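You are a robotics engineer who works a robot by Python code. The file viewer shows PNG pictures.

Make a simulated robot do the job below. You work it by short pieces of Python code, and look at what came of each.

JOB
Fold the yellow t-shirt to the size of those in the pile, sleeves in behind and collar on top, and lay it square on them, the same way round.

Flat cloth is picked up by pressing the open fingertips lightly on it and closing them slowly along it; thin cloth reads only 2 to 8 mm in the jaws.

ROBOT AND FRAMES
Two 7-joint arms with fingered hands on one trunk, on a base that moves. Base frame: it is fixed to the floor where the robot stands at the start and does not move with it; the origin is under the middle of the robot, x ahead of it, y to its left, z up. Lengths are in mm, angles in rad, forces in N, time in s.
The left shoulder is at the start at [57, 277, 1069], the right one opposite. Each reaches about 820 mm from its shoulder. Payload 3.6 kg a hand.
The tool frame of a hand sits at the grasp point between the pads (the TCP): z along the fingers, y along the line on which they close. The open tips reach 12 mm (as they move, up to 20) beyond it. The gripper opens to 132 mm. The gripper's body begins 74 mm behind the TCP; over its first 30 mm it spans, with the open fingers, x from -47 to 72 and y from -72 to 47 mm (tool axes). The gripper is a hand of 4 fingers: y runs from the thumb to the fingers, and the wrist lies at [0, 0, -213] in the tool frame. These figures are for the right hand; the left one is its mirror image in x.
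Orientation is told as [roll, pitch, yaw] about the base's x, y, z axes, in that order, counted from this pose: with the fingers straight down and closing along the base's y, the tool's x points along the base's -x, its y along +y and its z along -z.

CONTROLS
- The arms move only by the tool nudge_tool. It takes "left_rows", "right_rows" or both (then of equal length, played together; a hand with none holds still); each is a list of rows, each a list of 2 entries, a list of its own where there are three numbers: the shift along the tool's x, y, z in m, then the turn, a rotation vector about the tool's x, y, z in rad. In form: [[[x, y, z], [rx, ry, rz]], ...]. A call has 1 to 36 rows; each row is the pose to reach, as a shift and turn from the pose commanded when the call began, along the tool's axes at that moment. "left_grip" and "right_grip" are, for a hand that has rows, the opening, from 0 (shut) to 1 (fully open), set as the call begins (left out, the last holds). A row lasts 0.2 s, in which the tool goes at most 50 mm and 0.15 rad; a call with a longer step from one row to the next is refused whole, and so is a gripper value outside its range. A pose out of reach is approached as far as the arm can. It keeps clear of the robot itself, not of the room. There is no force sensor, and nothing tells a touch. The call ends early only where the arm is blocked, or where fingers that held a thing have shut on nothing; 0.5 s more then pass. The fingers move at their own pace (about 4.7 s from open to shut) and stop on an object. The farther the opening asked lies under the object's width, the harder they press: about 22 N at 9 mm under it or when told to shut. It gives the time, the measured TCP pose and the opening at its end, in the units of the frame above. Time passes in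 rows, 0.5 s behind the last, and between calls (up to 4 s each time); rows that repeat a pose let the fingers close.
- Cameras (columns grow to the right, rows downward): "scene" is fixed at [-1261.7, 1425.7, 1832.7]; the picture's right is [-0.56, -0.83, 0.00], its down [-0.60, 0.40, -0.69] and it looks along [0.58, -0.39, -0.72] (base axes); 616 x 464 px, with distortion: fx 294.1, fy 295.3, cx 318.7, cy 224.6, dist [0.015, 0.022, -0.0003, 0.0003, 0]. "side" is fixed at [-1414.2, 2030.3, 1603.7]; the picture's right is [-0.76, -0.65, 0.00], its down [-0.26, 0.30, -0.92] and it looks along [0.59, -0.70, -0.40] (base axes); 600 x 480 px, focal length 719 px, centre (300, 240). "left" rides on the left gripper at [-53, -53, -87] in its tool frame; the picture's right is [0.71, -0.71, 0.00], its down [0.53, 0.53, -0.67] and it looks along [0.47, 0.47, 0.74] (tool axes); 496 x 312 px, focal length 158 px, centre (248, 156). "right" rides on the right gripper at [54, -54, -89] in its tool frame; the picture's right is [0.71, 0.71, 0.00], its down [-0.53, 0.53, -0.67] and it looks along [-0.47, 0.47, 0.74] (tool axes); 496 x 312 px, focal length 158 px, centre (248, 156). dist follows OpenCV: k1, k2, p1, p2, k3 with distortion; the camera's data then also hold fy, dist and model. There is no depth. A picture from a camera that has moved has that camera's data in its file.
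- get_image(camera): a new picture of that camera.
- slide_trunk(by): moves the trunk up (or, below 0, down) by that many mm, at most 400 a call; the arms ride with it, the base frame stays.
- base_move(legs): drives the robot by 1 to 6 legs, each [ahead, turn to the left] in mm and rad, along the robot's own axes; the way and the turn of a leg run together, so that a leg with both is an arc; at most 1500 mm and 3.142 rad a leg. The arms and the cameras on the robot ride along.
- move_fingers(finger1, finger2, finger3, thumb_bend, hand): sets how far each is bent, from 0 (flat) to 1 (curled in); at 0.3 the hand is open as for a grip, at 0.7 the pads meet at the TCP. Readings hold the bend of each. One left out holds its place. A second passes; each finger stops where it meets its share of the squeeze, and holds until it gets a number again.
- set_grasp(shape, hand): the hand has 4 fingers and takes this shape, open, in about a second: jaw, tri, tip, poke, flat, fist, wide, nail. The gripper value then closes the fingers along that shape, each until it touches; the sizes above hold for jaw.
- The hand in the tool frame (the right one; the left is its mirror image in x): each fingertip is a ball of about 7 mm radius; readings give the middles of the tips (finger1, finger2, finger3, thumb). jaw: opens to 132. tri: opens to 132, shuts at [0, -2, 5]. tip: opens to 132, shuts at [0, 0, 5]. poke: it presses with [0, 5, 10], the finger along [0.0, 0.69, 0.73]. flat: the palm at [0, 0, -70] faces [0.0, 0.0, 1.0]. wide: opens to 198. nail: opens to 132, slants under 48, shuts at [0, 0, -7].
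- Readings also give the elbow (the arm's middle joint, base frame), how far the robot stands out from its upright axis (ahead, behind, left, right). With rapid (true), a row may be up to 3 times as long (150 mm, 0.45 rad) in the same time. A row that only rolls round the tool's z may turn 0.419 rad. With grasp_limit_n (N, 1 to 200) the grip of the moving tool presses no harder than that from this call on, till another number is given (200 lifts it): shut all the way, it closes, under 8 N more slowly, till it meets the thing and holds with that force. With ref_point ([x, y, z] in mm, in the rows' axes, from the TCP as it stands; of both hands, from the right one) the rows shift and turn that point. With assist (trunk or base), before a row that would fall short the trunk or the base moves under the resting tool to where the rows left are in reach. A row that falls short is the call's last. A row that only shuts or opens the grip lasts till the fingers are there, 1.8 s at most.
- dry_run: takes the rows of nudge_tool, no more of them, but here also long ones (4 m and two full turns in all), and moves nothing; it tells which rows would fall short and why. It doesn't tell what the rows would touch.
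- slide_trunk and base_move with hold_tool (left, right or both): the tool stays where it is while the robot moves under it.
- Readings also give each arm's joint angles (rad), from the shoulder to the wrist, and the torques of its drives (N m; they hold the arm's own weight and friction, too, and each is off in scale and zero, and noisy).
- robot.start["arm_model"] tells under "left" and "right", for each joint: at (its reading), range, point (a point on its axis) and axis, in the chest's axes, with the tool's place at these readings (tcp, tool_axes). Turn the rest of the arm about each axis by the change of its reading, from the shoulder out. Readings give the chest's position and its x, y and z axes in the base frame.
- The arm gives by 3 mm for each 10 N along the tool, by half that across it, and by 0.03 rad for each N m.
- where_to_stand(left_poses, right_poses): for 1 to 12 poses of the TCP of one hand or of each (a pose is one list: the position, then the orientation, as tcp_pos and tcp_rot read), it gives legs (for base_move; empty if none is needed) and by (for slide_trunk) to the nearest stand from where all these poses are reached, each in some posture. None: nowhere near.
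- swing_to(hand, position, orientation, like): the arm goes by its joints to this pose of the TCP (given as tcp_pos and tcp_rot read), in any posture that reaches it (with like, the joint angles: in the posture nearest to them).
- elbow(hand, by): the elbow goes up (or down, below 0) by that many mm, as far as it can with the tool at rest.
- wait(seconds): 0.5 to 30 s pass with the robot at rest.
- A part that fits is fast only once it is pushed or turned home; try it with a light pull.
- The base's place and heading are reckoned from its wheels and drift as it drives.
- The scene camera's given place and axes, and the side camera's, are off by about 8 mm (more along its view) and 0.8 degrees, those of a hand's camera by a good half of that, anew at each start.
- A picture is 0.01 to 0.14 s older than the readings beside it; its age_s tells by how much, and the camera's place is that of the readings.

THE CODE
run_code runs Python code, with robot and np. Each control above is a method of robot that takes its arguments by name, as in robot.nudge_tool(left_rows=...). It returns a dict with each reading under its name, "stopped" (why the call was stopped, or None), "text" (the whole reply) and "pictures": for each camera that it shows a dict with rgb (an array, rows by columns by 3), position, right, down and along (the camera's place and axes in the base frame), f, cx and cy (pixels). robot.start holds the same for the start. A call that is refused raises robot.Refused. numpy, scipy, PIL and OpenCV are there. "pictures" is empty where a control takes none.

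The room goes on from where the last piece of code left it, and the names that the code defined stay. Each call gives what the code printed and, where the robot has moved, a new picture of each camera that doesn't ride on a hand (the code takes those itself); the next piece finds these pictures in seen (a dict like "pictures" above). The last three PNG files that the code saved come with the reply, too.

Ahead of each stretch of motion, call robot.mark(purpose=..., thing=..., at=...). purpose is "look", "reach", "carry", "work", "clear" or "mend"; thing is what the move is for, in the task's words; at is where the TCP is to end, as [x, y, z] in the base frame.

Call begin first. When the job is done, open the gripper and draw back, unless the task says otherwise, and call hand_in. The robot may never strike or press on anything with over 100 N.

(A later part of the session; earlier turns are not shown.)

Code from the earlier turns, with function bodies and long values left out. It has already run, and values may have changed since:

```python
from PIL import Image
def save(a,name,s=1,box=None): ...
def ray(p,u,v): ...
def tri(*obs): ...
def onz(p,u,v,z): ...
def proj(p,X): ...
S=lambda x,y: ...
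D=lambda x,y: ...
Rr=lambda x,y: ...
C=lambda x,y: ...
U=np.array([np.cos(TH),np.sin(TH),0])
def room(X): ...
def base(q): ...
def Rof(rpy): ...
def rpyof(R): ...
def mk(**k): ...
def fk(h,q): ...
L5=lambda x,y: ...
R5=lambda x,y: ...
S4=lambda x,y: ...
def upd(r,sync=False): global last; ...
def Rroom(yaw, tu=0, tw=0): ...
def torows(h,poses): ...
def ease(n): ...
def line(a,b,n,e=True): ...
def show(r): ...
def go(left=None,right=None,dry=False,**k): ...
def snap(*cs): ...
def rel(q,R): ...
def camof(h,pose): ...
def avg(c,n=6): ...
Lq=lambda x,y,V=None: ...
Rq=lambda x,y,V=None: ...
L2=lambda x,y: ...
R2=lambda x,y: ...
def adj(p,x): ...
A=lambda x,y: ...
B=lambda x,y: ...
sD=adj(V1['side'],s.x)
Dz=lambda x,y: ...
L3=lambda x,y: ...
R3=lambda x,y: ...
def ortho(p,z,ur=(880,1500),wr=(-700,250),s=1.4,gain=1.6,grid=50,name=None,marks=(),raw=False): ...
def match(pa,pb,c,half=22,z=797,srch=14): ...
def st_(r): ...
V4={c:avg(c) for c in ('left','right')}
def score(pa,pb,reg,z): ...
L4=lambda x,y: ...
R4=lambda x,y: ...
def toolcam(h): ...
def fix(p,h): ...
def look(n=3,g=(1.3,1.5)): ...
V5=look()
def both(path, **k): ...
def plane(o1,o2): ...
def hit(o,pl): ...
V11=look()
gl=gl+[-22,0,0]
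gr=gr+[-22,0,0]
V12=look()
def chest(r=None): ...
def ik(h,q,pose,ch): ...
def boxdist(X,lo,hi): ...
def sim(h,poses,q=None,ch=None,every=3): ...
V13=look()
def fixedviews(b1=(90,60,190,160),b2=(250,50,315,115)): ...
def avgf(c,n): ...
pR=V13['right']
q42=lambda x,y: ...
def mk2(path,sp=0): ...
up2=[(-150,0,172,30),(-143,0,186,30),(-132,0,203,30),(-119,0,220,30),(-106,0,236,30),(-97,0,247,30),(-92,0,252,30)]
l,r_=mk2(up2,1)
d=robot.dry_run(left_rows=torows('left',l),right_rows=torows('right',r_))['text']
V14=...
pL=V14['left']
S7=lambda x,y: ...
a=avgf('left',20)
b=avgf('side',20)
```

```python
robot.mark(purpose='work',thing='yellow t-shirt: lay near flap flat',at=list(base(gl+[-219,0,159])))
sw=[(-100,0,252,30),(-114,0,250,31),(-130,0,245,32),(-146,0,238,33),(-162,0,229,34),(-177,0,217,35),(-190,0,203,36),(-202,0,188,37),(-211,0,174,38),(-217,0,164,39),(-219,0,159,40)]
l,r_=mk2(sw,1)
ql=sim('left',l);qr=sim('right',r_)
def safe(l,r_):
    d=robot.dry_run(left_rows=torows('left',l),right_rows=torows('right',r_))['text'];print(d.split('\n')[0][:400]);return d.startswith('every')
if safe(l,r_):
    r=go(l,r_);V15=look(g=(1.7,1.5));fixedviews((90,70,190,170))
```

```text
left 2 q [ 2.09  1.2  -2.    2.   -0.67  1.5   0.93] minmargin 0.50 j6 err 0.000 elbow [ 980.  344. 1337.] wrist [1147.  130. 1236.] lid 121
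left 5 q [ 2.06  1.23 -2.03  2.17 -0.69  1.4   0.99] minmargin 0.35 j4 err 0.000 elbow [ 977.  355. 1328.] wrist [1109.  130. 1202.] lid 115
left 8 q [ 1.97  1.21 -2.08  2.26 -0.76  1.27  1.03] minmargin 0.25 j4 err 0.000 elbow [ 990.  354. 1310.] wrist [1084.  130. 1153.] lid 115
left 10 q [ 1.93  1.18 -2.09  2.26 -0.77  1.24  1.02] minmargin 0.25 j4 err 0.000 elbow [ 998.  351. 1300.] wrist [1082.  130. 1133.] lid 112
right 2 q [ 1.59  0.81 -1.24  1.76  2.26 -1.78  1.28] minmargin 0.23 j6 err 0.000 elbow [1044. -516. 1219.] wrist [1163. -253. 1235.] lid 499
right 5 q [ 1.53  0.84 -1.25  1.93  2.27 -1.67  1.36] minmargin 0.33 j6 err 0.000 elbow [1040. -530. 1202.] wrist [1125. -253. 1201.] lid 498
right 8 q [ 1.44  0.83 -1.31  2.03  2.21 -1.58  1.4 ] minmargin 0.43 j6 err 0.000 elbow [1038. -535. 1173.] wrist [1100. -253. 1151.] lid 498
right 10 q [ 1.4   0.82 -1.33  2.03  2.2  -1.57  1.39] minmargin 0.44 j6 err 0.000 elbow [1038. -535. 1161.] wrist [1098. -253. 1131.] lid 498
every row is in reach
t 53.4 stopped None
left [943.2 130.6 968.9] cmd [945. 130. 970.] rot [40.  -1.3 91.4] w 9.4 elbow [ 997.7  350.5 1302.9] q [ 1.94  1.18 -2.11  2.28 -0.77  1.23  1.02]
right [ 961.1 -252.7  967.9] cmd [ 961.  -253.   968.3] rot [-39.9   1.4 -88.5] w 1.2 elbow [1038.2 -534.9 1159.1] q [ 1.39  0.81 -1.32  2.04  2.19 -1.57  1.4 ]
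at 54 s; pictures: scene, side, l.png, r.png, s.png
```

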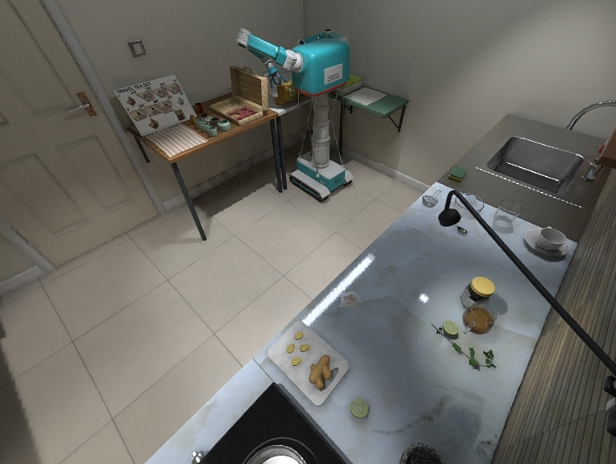

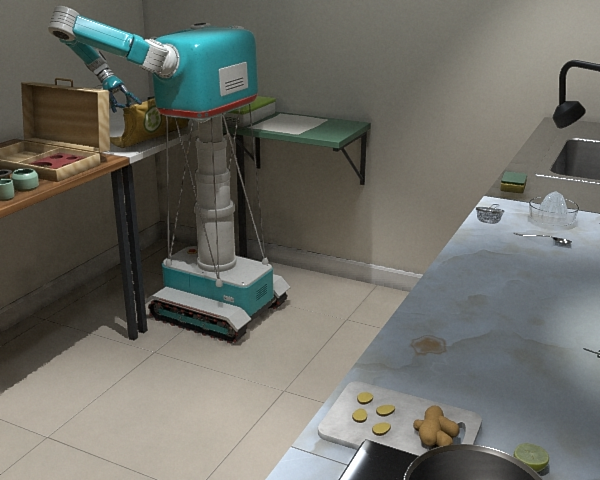

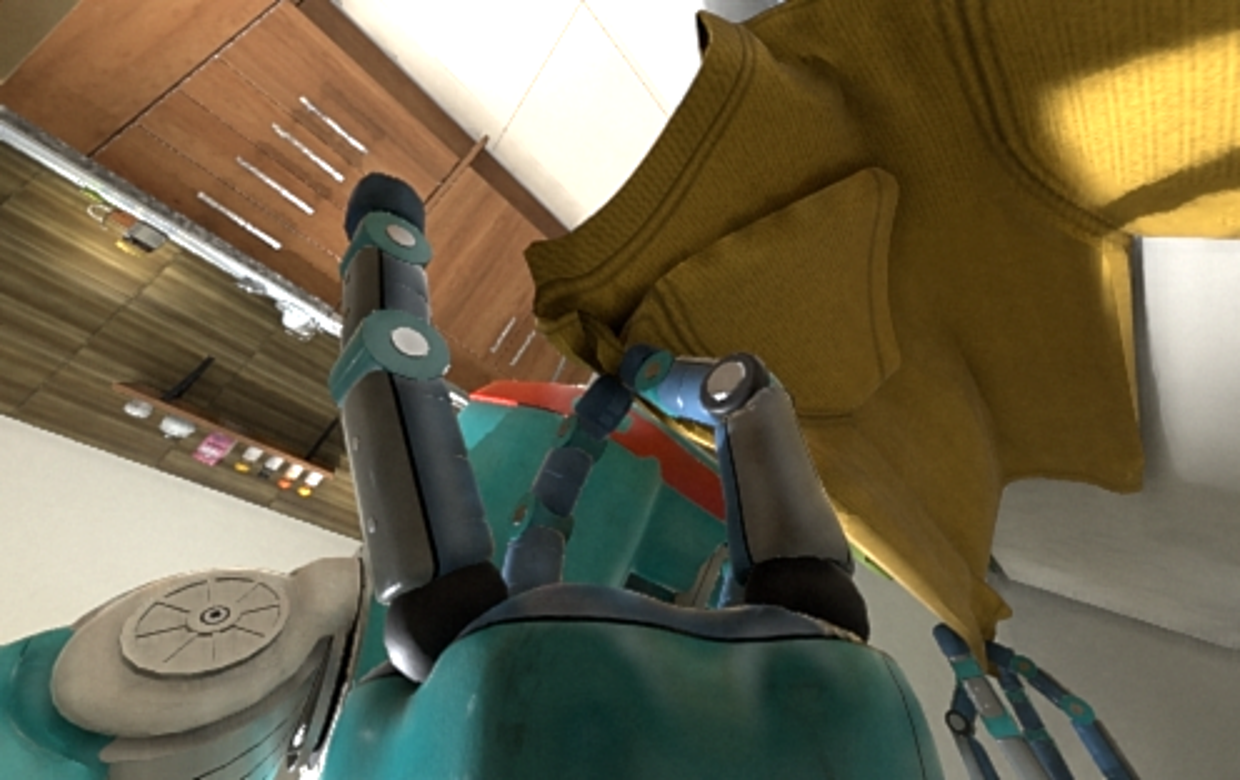

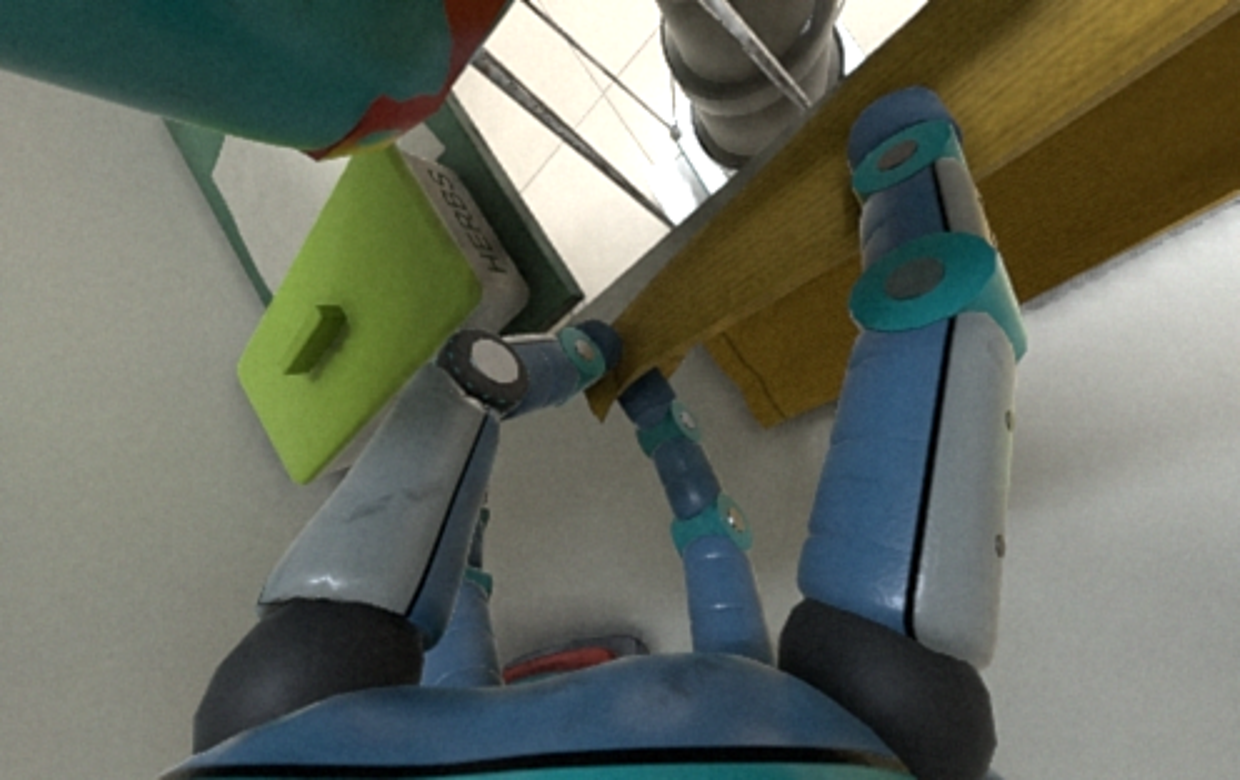

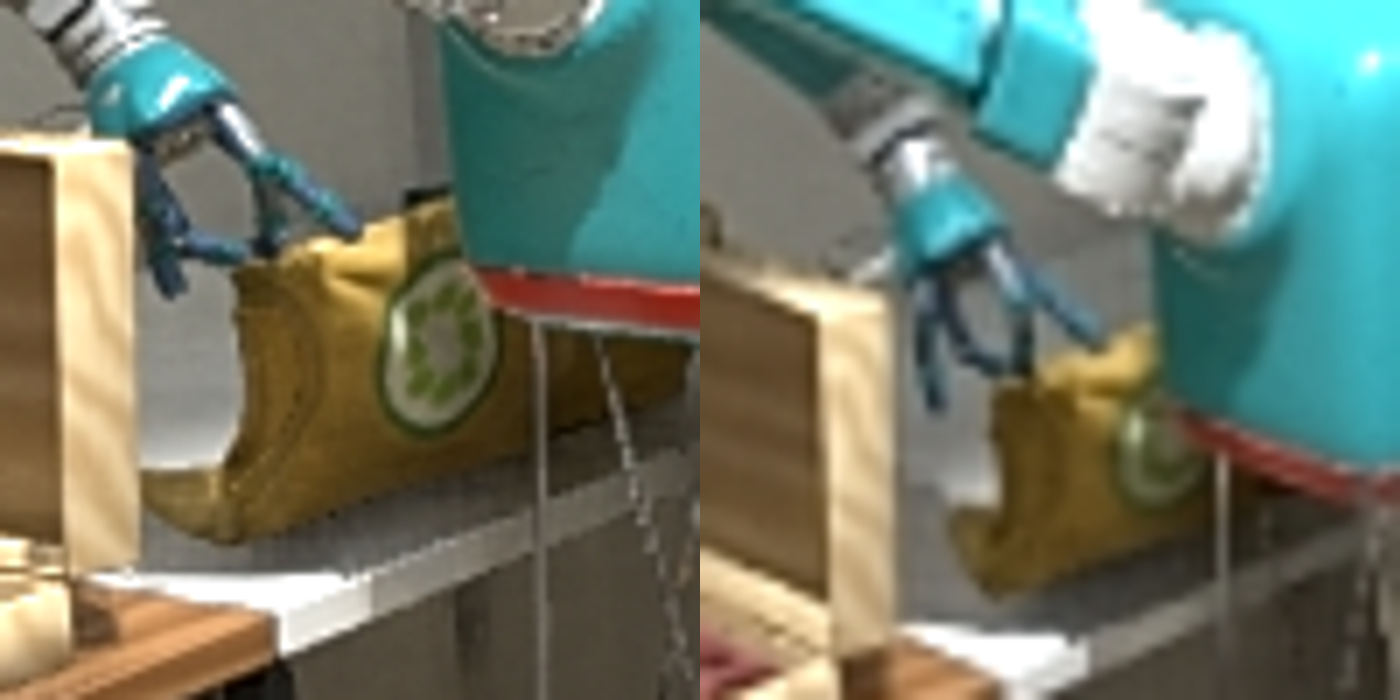

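```python
pL=V15['left'];pR=V15['right']
X,e=tri((pL,1143/2.5,489/2.5),(pR,766/2.5,429/2.5));print(room(X),e)
print(room(onz(pR,766/2.5,429/2.5,801)),room(onz(pR,1240/2.5,195/2.5,801)),room(onz(pL,1143/2.5,489/2.5,802)),room(onz(pL,1131/2.5,238/2.5,802)))
print('far sleeve tip',[room(onz(pL,885/2.5,168/2.5,z)) for z in (815,830,845)])
a=ortho(pL,802,ur=(880,1150),wr=(-330,230),s=2.2,gain=1.9);b=ortho(pR,801,ur=(880,1150),wr=(-330,230),s=2.2,gain=1.9)
im=Image.new('RGB',(a.width,a.height*2));im.paste(a,(0,0));im.paste(b,(0,a.height));im.save('a.png')
a=avgf('left',12);save(np.clip(255*(a/130)**0.9,0,255).astype(np.uint8),'c.png',6,(330,40,496,230))
```

```text
[1019.9 -265.8  798.6] [1.6, 1.6]
[1021.1 -265.5  801. ] [1023.5  -59.2  801. ] [1018.7 -257.3  802. ] [1022.3   -3.3  802. ]
far sleeve tip [array([958.3,  77.4, 815. ]), array([965.1,  86.5, 830. ]), array([971.8,  95.5, 845. ])]
at 54 s; pictures: a.png, c.png
```

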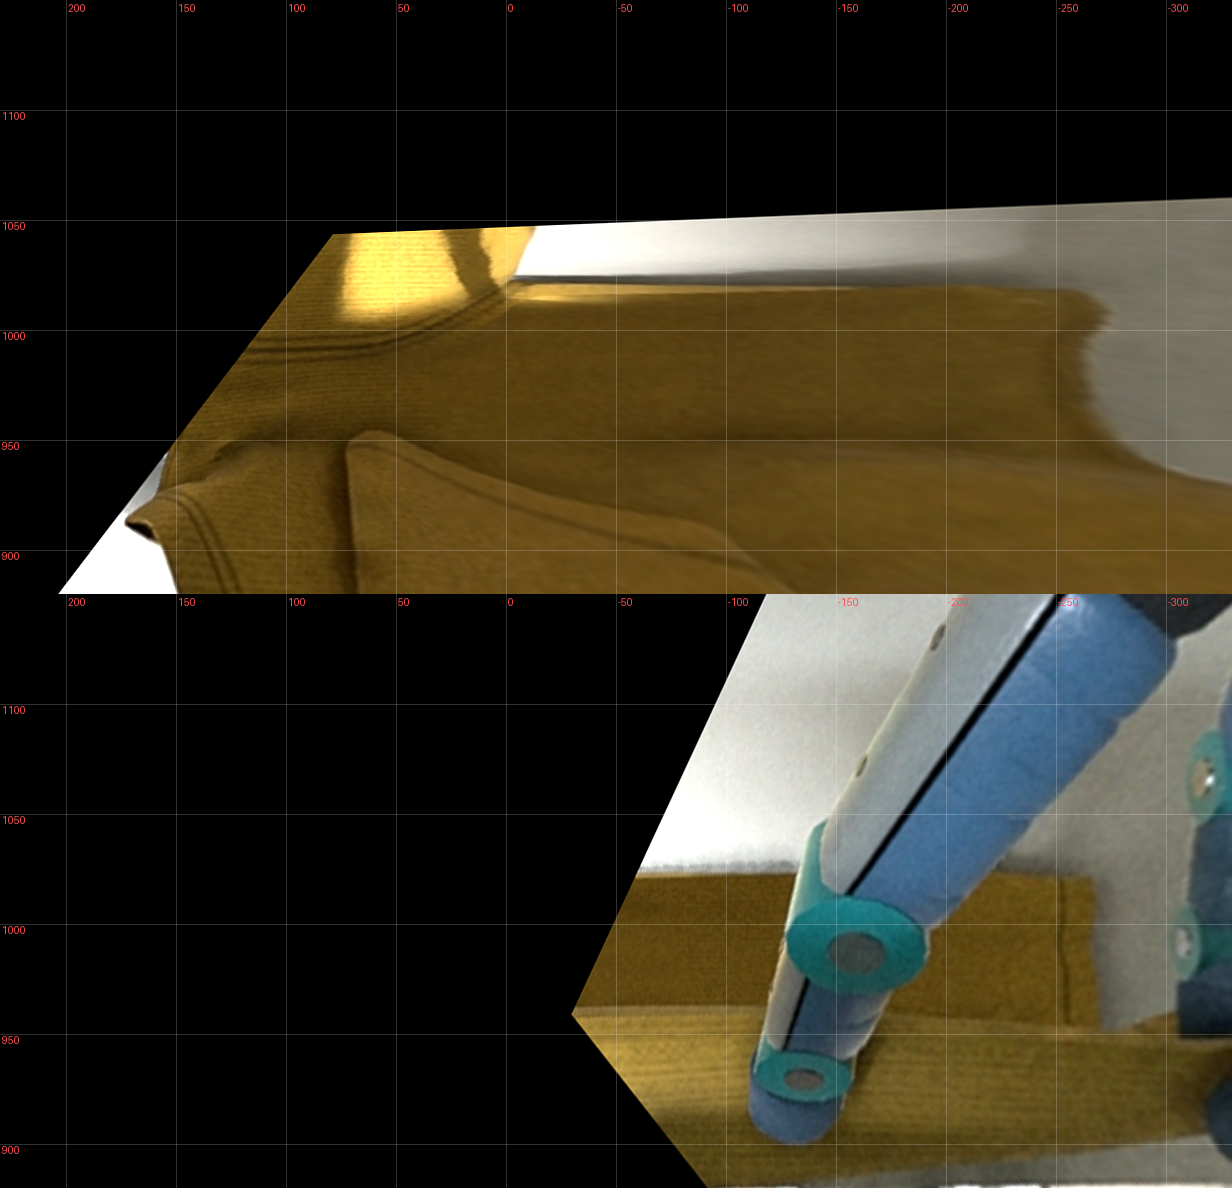

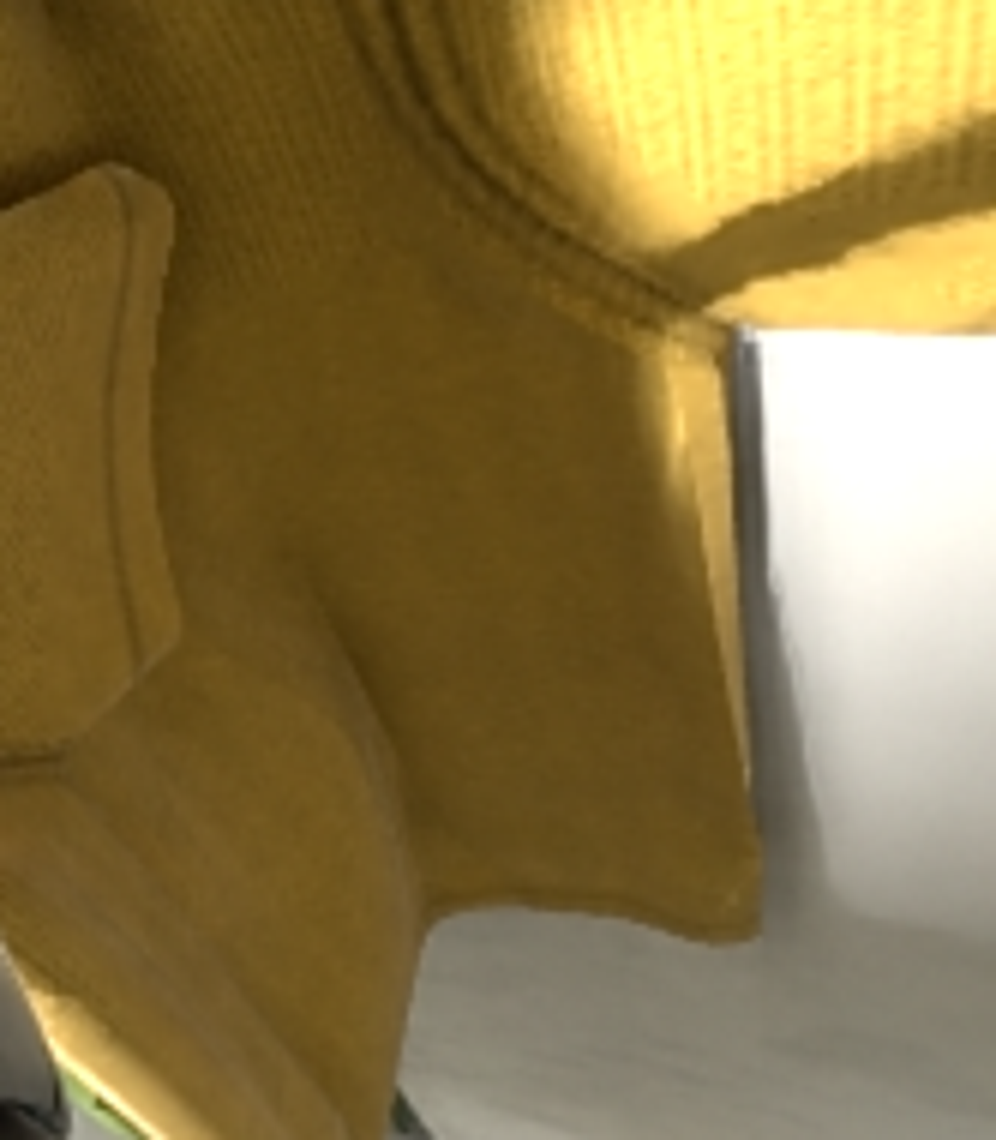

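```python
robot.mark(purpose='work',thing='yellow t-shirt: fold far side and sleeve under',at=list(base(gl+[-40,0,11])))
def mk3(path):
    # (u_left, skew of right, z above 811, tilt)
    return [(base([d[0],130.5,811+d[2]]),Rroom(92-2*(16-d[1])/13,-d[3])) for d in path],[(base([d[0]+d[1],-253.5,809.3+d[2]]),Rroom(-88-2*(16-d[1])/13,-d[3])) for d in path]
p1=[(952,15,157,40),(964,13,149,41),(979,11,136,42),(995,8,121,43),(1010,6,105,44),(1024,4,90,45),(1034,3,79,45),(1038,3,74,45)]
l,r_=mk3(p1)
ql=sim('left',l);qr=sim('right',r_)
if safe(l,r_):
    r=go(l,r_);V16=look(g=(1.7,1.5));fixedviews((90,70,190,170))
```

```text
left 2 q [ 1.85  1.1  -2.1   2.09 -0.75  1.28  0.91] minmargin 0.42 j4 err 0.000 elbow [1019.  336. 1282.] wrist [1122.  130. 1105.] lid 94
left 5 q [ 1.71  0.96 -2.09  1.82 -0.73  1.34  0.75] minmargin 0.48 j3 err 0.000 elbow [1049.  311. 1240.] wrist [1175.  130. 1052.] lid 63
left 7 q [ 1.67  0.91 -2.09  1.73 -0.73  1.35  0.71] minmargin 0.48 j3 err 0.000 elbow [1056.  303. 1226.] wrist [1189.  130. 1036.] lid 55
right 2 q [ 1.36  0.77 -1.35  1.88  2.17 -1.62  1.3 ] minmargin 0.39 j6 err 0.000 elbow [1042. -526. 1143.] wrist [1132. -254. 1104.] lid 498
right 5 q [ 1.31  0.67 -1.4   1.62  2.13 -1.68  1.15] minmargin 0.33 j6 err 0.000 elbow [1047. -503. 1115.] wrist [1178. -254. 1050.] lid 498
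right 7 q [ 1.29  0.63 -1.42  1.54  2.1  -1.69  1.1 ] minmargin 0.32 j6 err 0.000 elbow [1049. -495. 1107.] wrist [1192. -254. 1034.] lid 498
every row is in reach
t 55.9 stopped None
left [1036.6  131.3  884.2] cmd [1038.   130.5  885. ] rot [45.   0.  90.2] w 9.4 elbow [1053.9  306.6 1225.1] q [ 1.66  0.93 -2.07  1.75 -0.74  1.36  0.73]
right [1040.8 -254.   882.3] cmd [1041.  -253.5  883.3] rot [-44.9  -0.2 -90. ] w 1.2 elbow [1049.1 -496.1 1106. ] q [ 1.29  0.64 -1.41  1.55  2.1  -1.7   1.11]
at 56 s; pictures: scene, side, l.png, r.png, s.png
```

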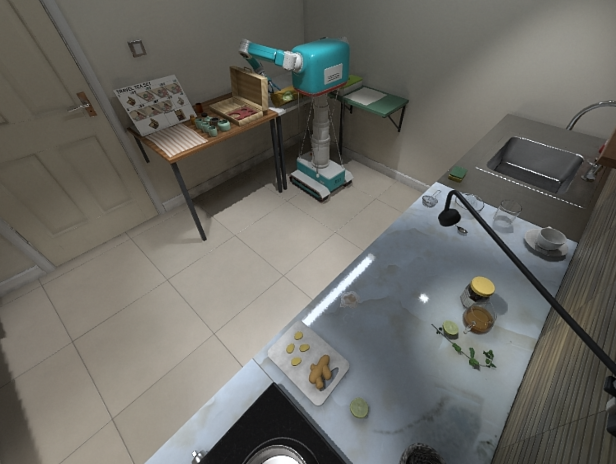

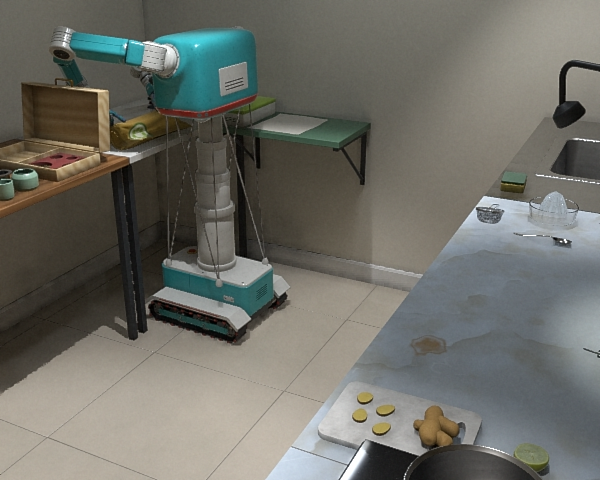

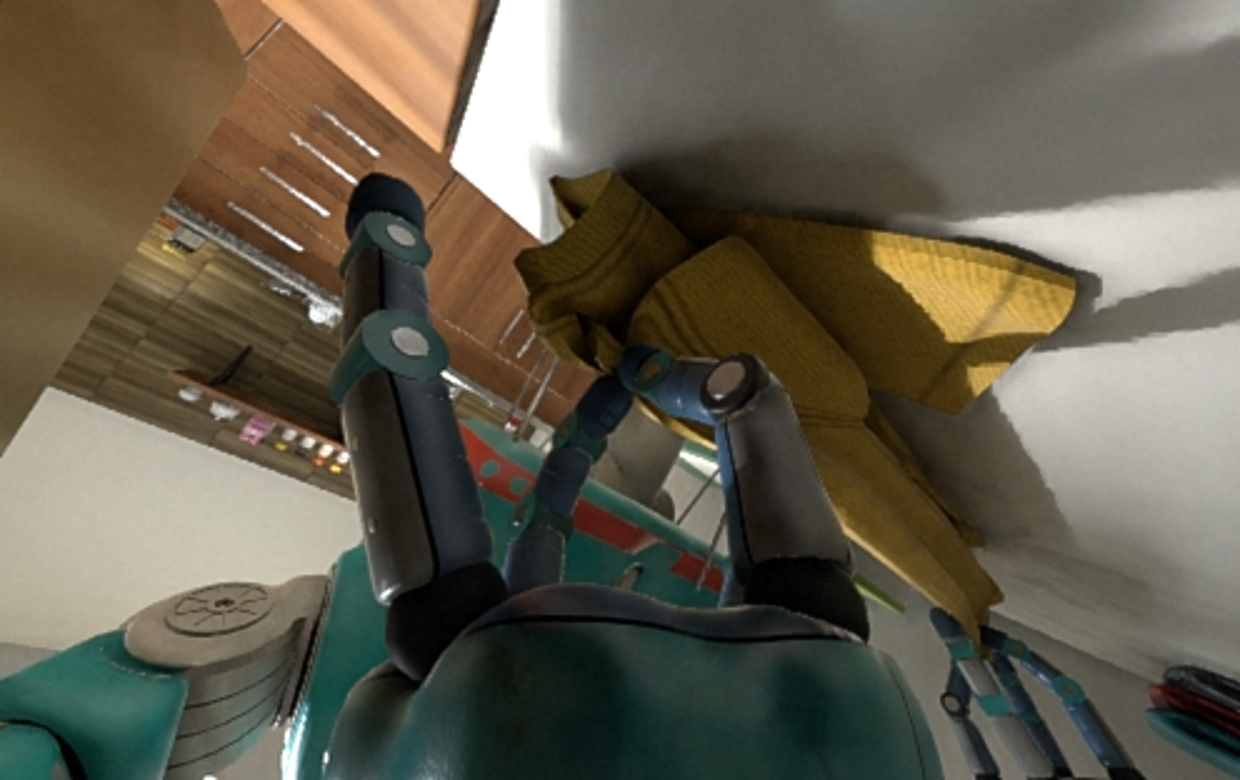

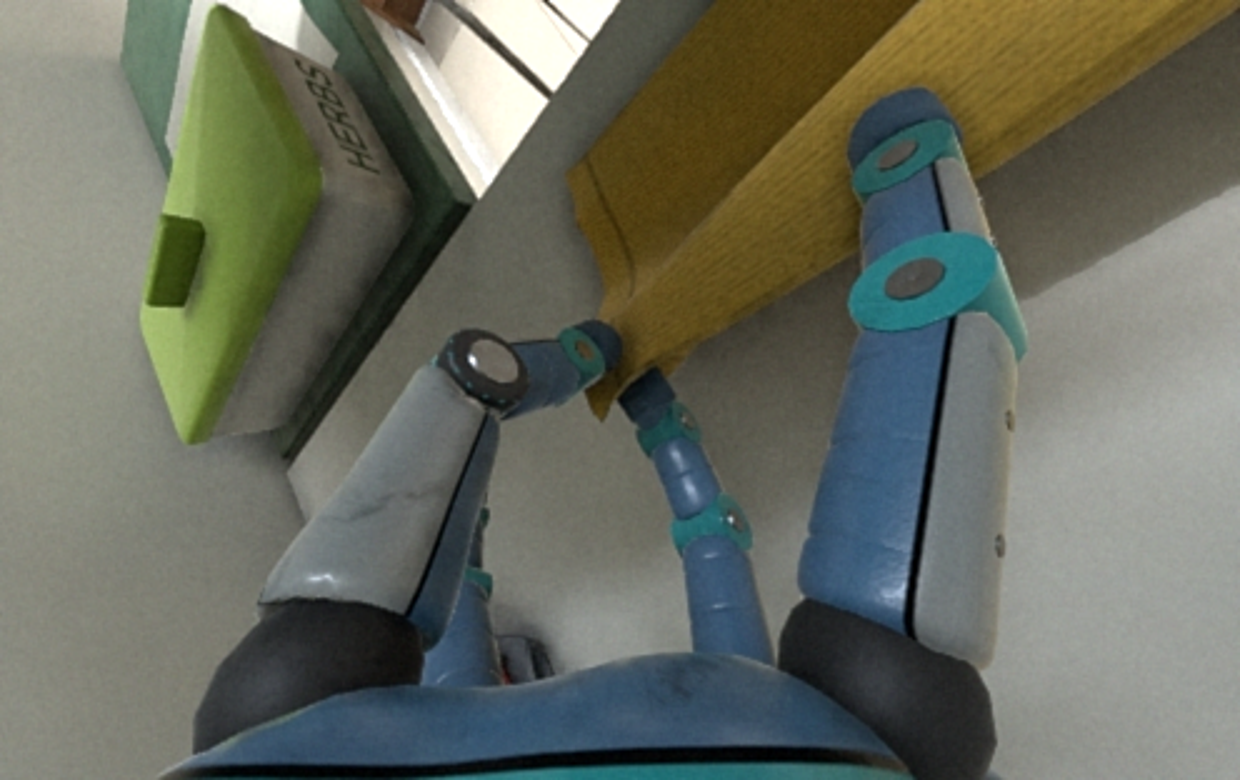

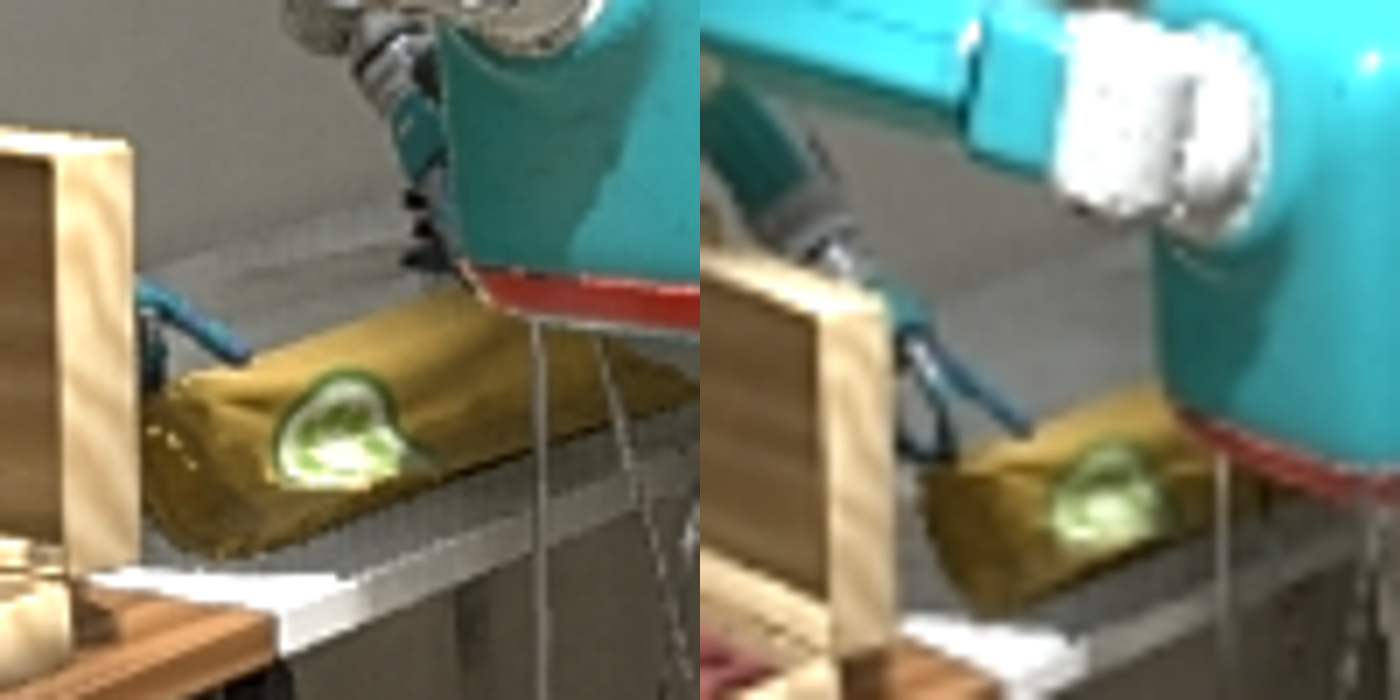

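```python
pL=V16['left'];pR=V16['right']
print('near crest',[room(onz(pR,567/2.5,175/2.5,z)) for z in (805,812,820)],[room(onz(pR,715/2.5,0,z)) for z in (805,812)])
print('hem corner',[(room(t[0]),t[1]) for t in [tri((pL,1002/2.5,599/2.5),(pR,682/2.5,366/2.5))]])
print('near flap corner',room(onz(pL,985/2.5,546/2.5,801)),'sleeve',room(onz(pL,955/2.5,413/2.5,801)),room(onz(pL,1076/2.5,280/2.5,805)))
for z in (815,825,835):print(z,[room(onz(pL,x/2.5,y/2.5,z)) for x,y in [(866,422),(900,460),(940,510),(975,560)]])
print(room(pL['position']))
a=avgf('left',16);save(np.clip(255*(a/120)**0.9,0,255).astype(np.uint8),'c.png',9,(310,130,440,270))
```

```text
near crest [array([ 925.3, -261. ,  805. ]), array([ 931.3, -258.7,  812. ]), array([ 937.9, -255.9,  820. ])] [array([ 927.2, -173. ,  805. ]), array([ 933.1, -174.2,  812. ])]
hem corner [(array([1041.5, -251.5,  838.8]), [1.0, 1.0])]
near flap corner [1018.8 -260.6  801. ] sleeve [1058.3  -19.7  801. ] [1108.1   72.2  805. ]
815 [array([1023.6,  -16. ,  815. ]), array([1024.7,  -62.3,  815. ]), array([1022.8, -142.8,  815. ]), array([1015.3, -262.7,  815. ])]
825 [array([1036.1,    6.2,  825. ]), array([1037.1,  -35.2,  825. ]), array([1035.5, -107. ,  825. ]), array([1028.7, -214. ,  825. ])]
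835 [array([1048.7,   28.3,  835. ]), array([1049.6,   -8.1,  835. ]), array([1048. ,  -71.2,  835. ]), array([1042.1, -165.4,  835. ])]
[1140.3  190.1  908.1]
at 56 s; pictures: c.png
```

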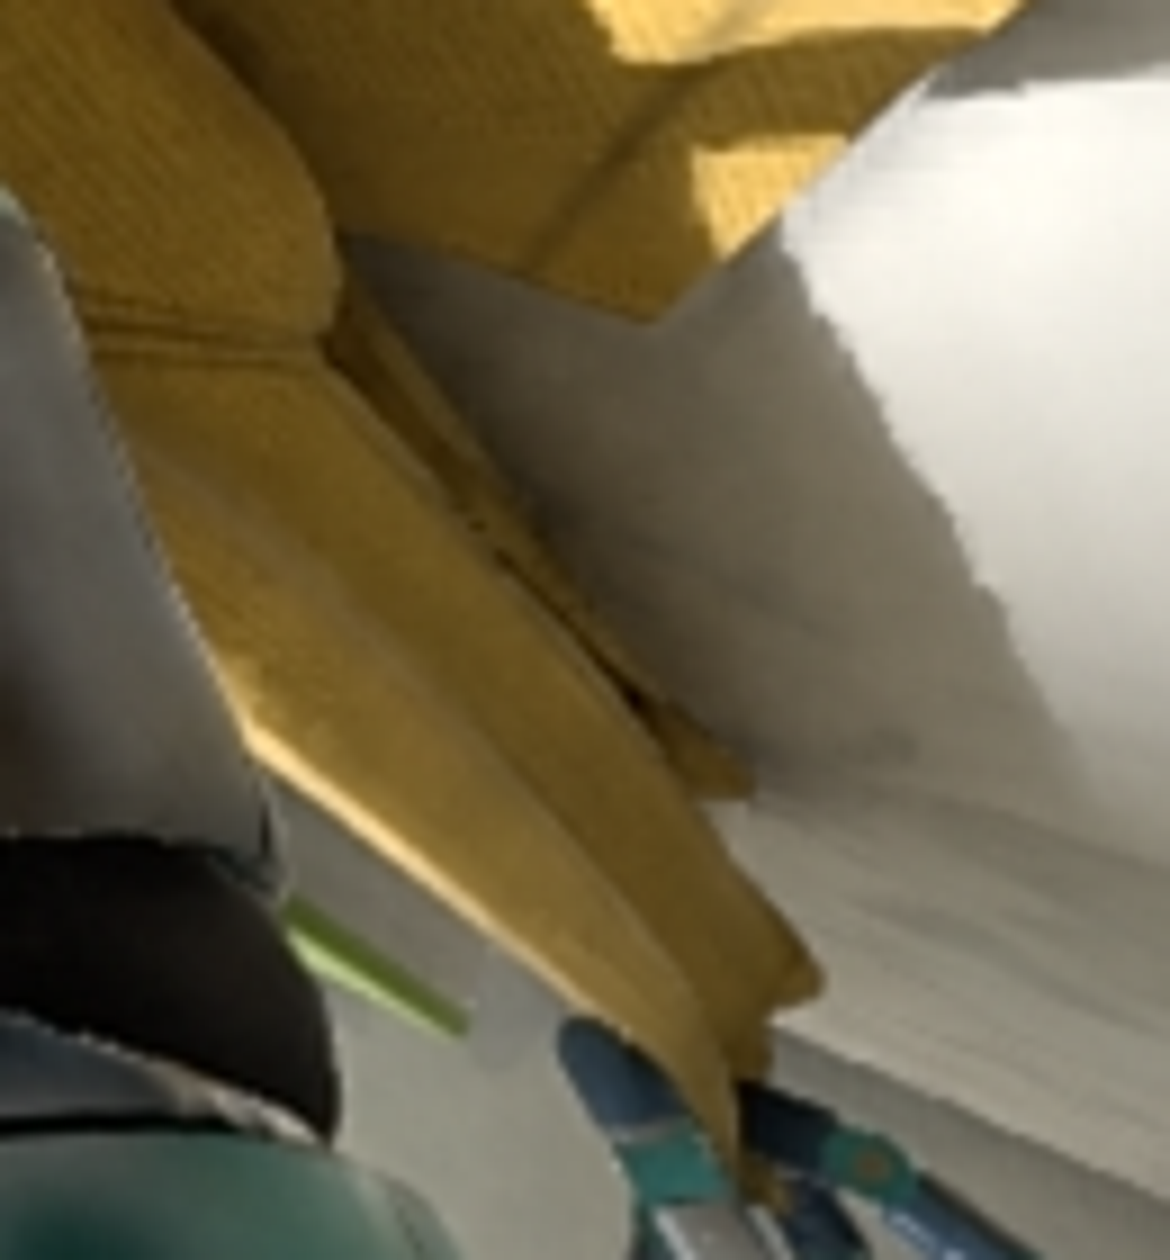

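```python
b=avgf('side',16);save(np.clip(255*(b/170)**0.9,0,255).astype(np.uint8),'s.png',13,(105,100,205,160))
c=avgf('right',10);save(np.clip(255*(c/130)**0.9,0,255).astype(np.uint8),'b.png',7,(200,0,350,180))
for q in [(925,-261,805),(931,-259,812),(938,-256,820),(947,-252,832),(955,-250,842)]:print(q,((proj(sD,base(q))-[105,100])*13).round())
```

```text
(925, -261, 805) [1124.  301.]
(931, -259, 812) [1104.  280.]
(938, -256, 820) [1081.  257.]
(947, -252, 832) [1050.  222.]
(955, -250, 842) [1025.  191.]
at 56 s; pictures: s.png, b.png
```

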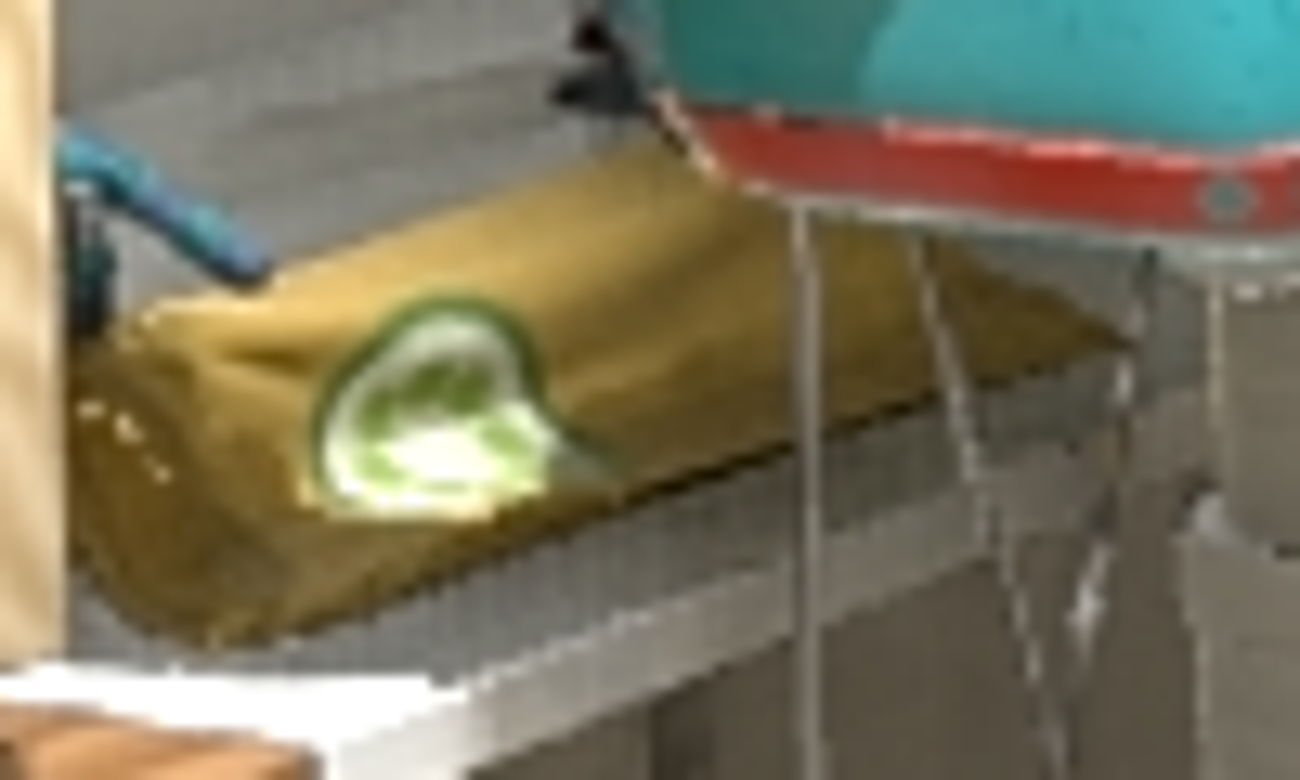

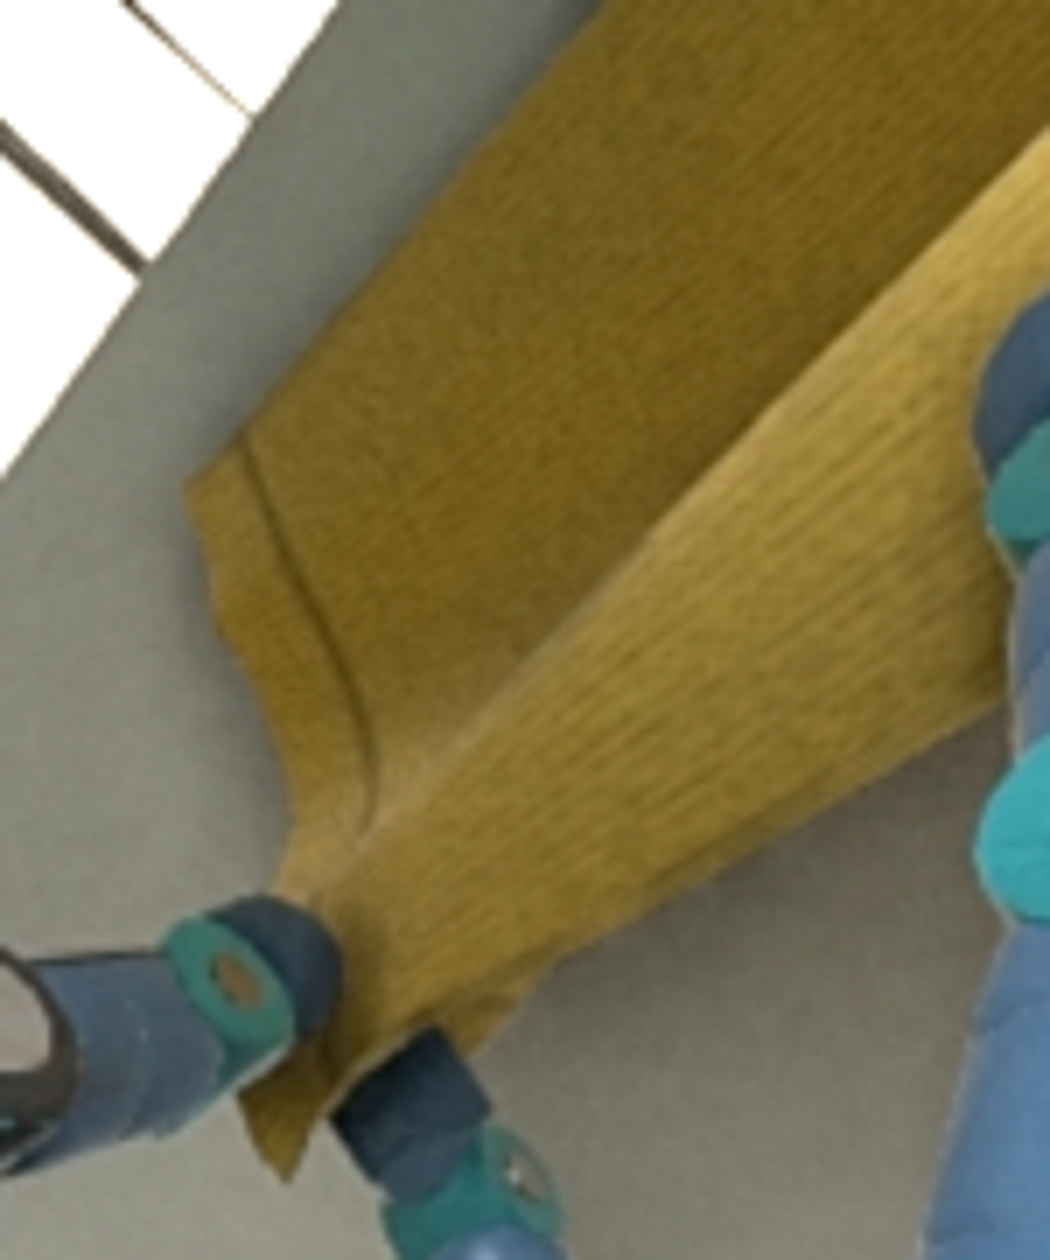

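```python
p2=[(1044,3,68,45),(1053,3,58,45),(1063,3,52,45),(1074,3,47,44),(1083,3,42,42),(1087,3,39,41)]
l,r_=mk3(p2)
ql=sim('left',l);qr=sim('right',r_)
if safe(l,r_):
    r=go(l,r_);V17=look(g=(1.7,1.5))
    a=avgf('left',12);save(np.clip(255*(a/120)**0.9,0,255).astype(np.uint8),'c.png',8,(290,110,440,280))
```

```text
left 2 q [ 1.6   0.85 -2.06  1.58 -0.74  1.4   0.66] minmargin 0.50 j3 err 0.000 elbow [1065.  291. 1203.] wrist [1214.  130. 1014.] lid 46
left 5 q [ 1.59  0.82 -2.06  1.51 -0.77  1.37  0.64] minmargin 0.51 j3 err 0.000 elbow [1068.  284. 1198.] wrist [1227.  130. 1011.] lid 45
right 2 q [ 1.28  0.56 -1.43  1.37  2.06 -1.73  1.  ] minmargin 0.28 j6 err 0.000 elbow [1052. -477. 1094.] wrist [1217. -254. 1012.] lid 498
right 5 q [ 1.29  0.54 -1.44  1.29  2.01 -1.71  0.94] minmargin 0.30 j6 err 0.000 elbow [1054. -468. 1094.] wrist [1230. -254. 1009.] lid 498
every row is in reach
t 57.5 stopped None
left [1085.8  130.5  849.1] cmd [1087.   130.5  850. ] rot [41.  0. 90.] w 9.4 elbow [1067.8  284.3 1201. ] q [ 1.6   0.82 -2.07  1.52 -0.77  1.36  0.64]
right [1090.7 -253.7  847.7] cmd [1090.  -253.5  848.3] rot [-41.    0.1 -90.1] w 1.2 elbow [1053.9 -469.5 1094. ] q [ 1.28  0.54 -1.43  1.3   2.   -1.71  0.95]
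at 58 s; pictures: scene, side, l.png, r.png, c.png
```

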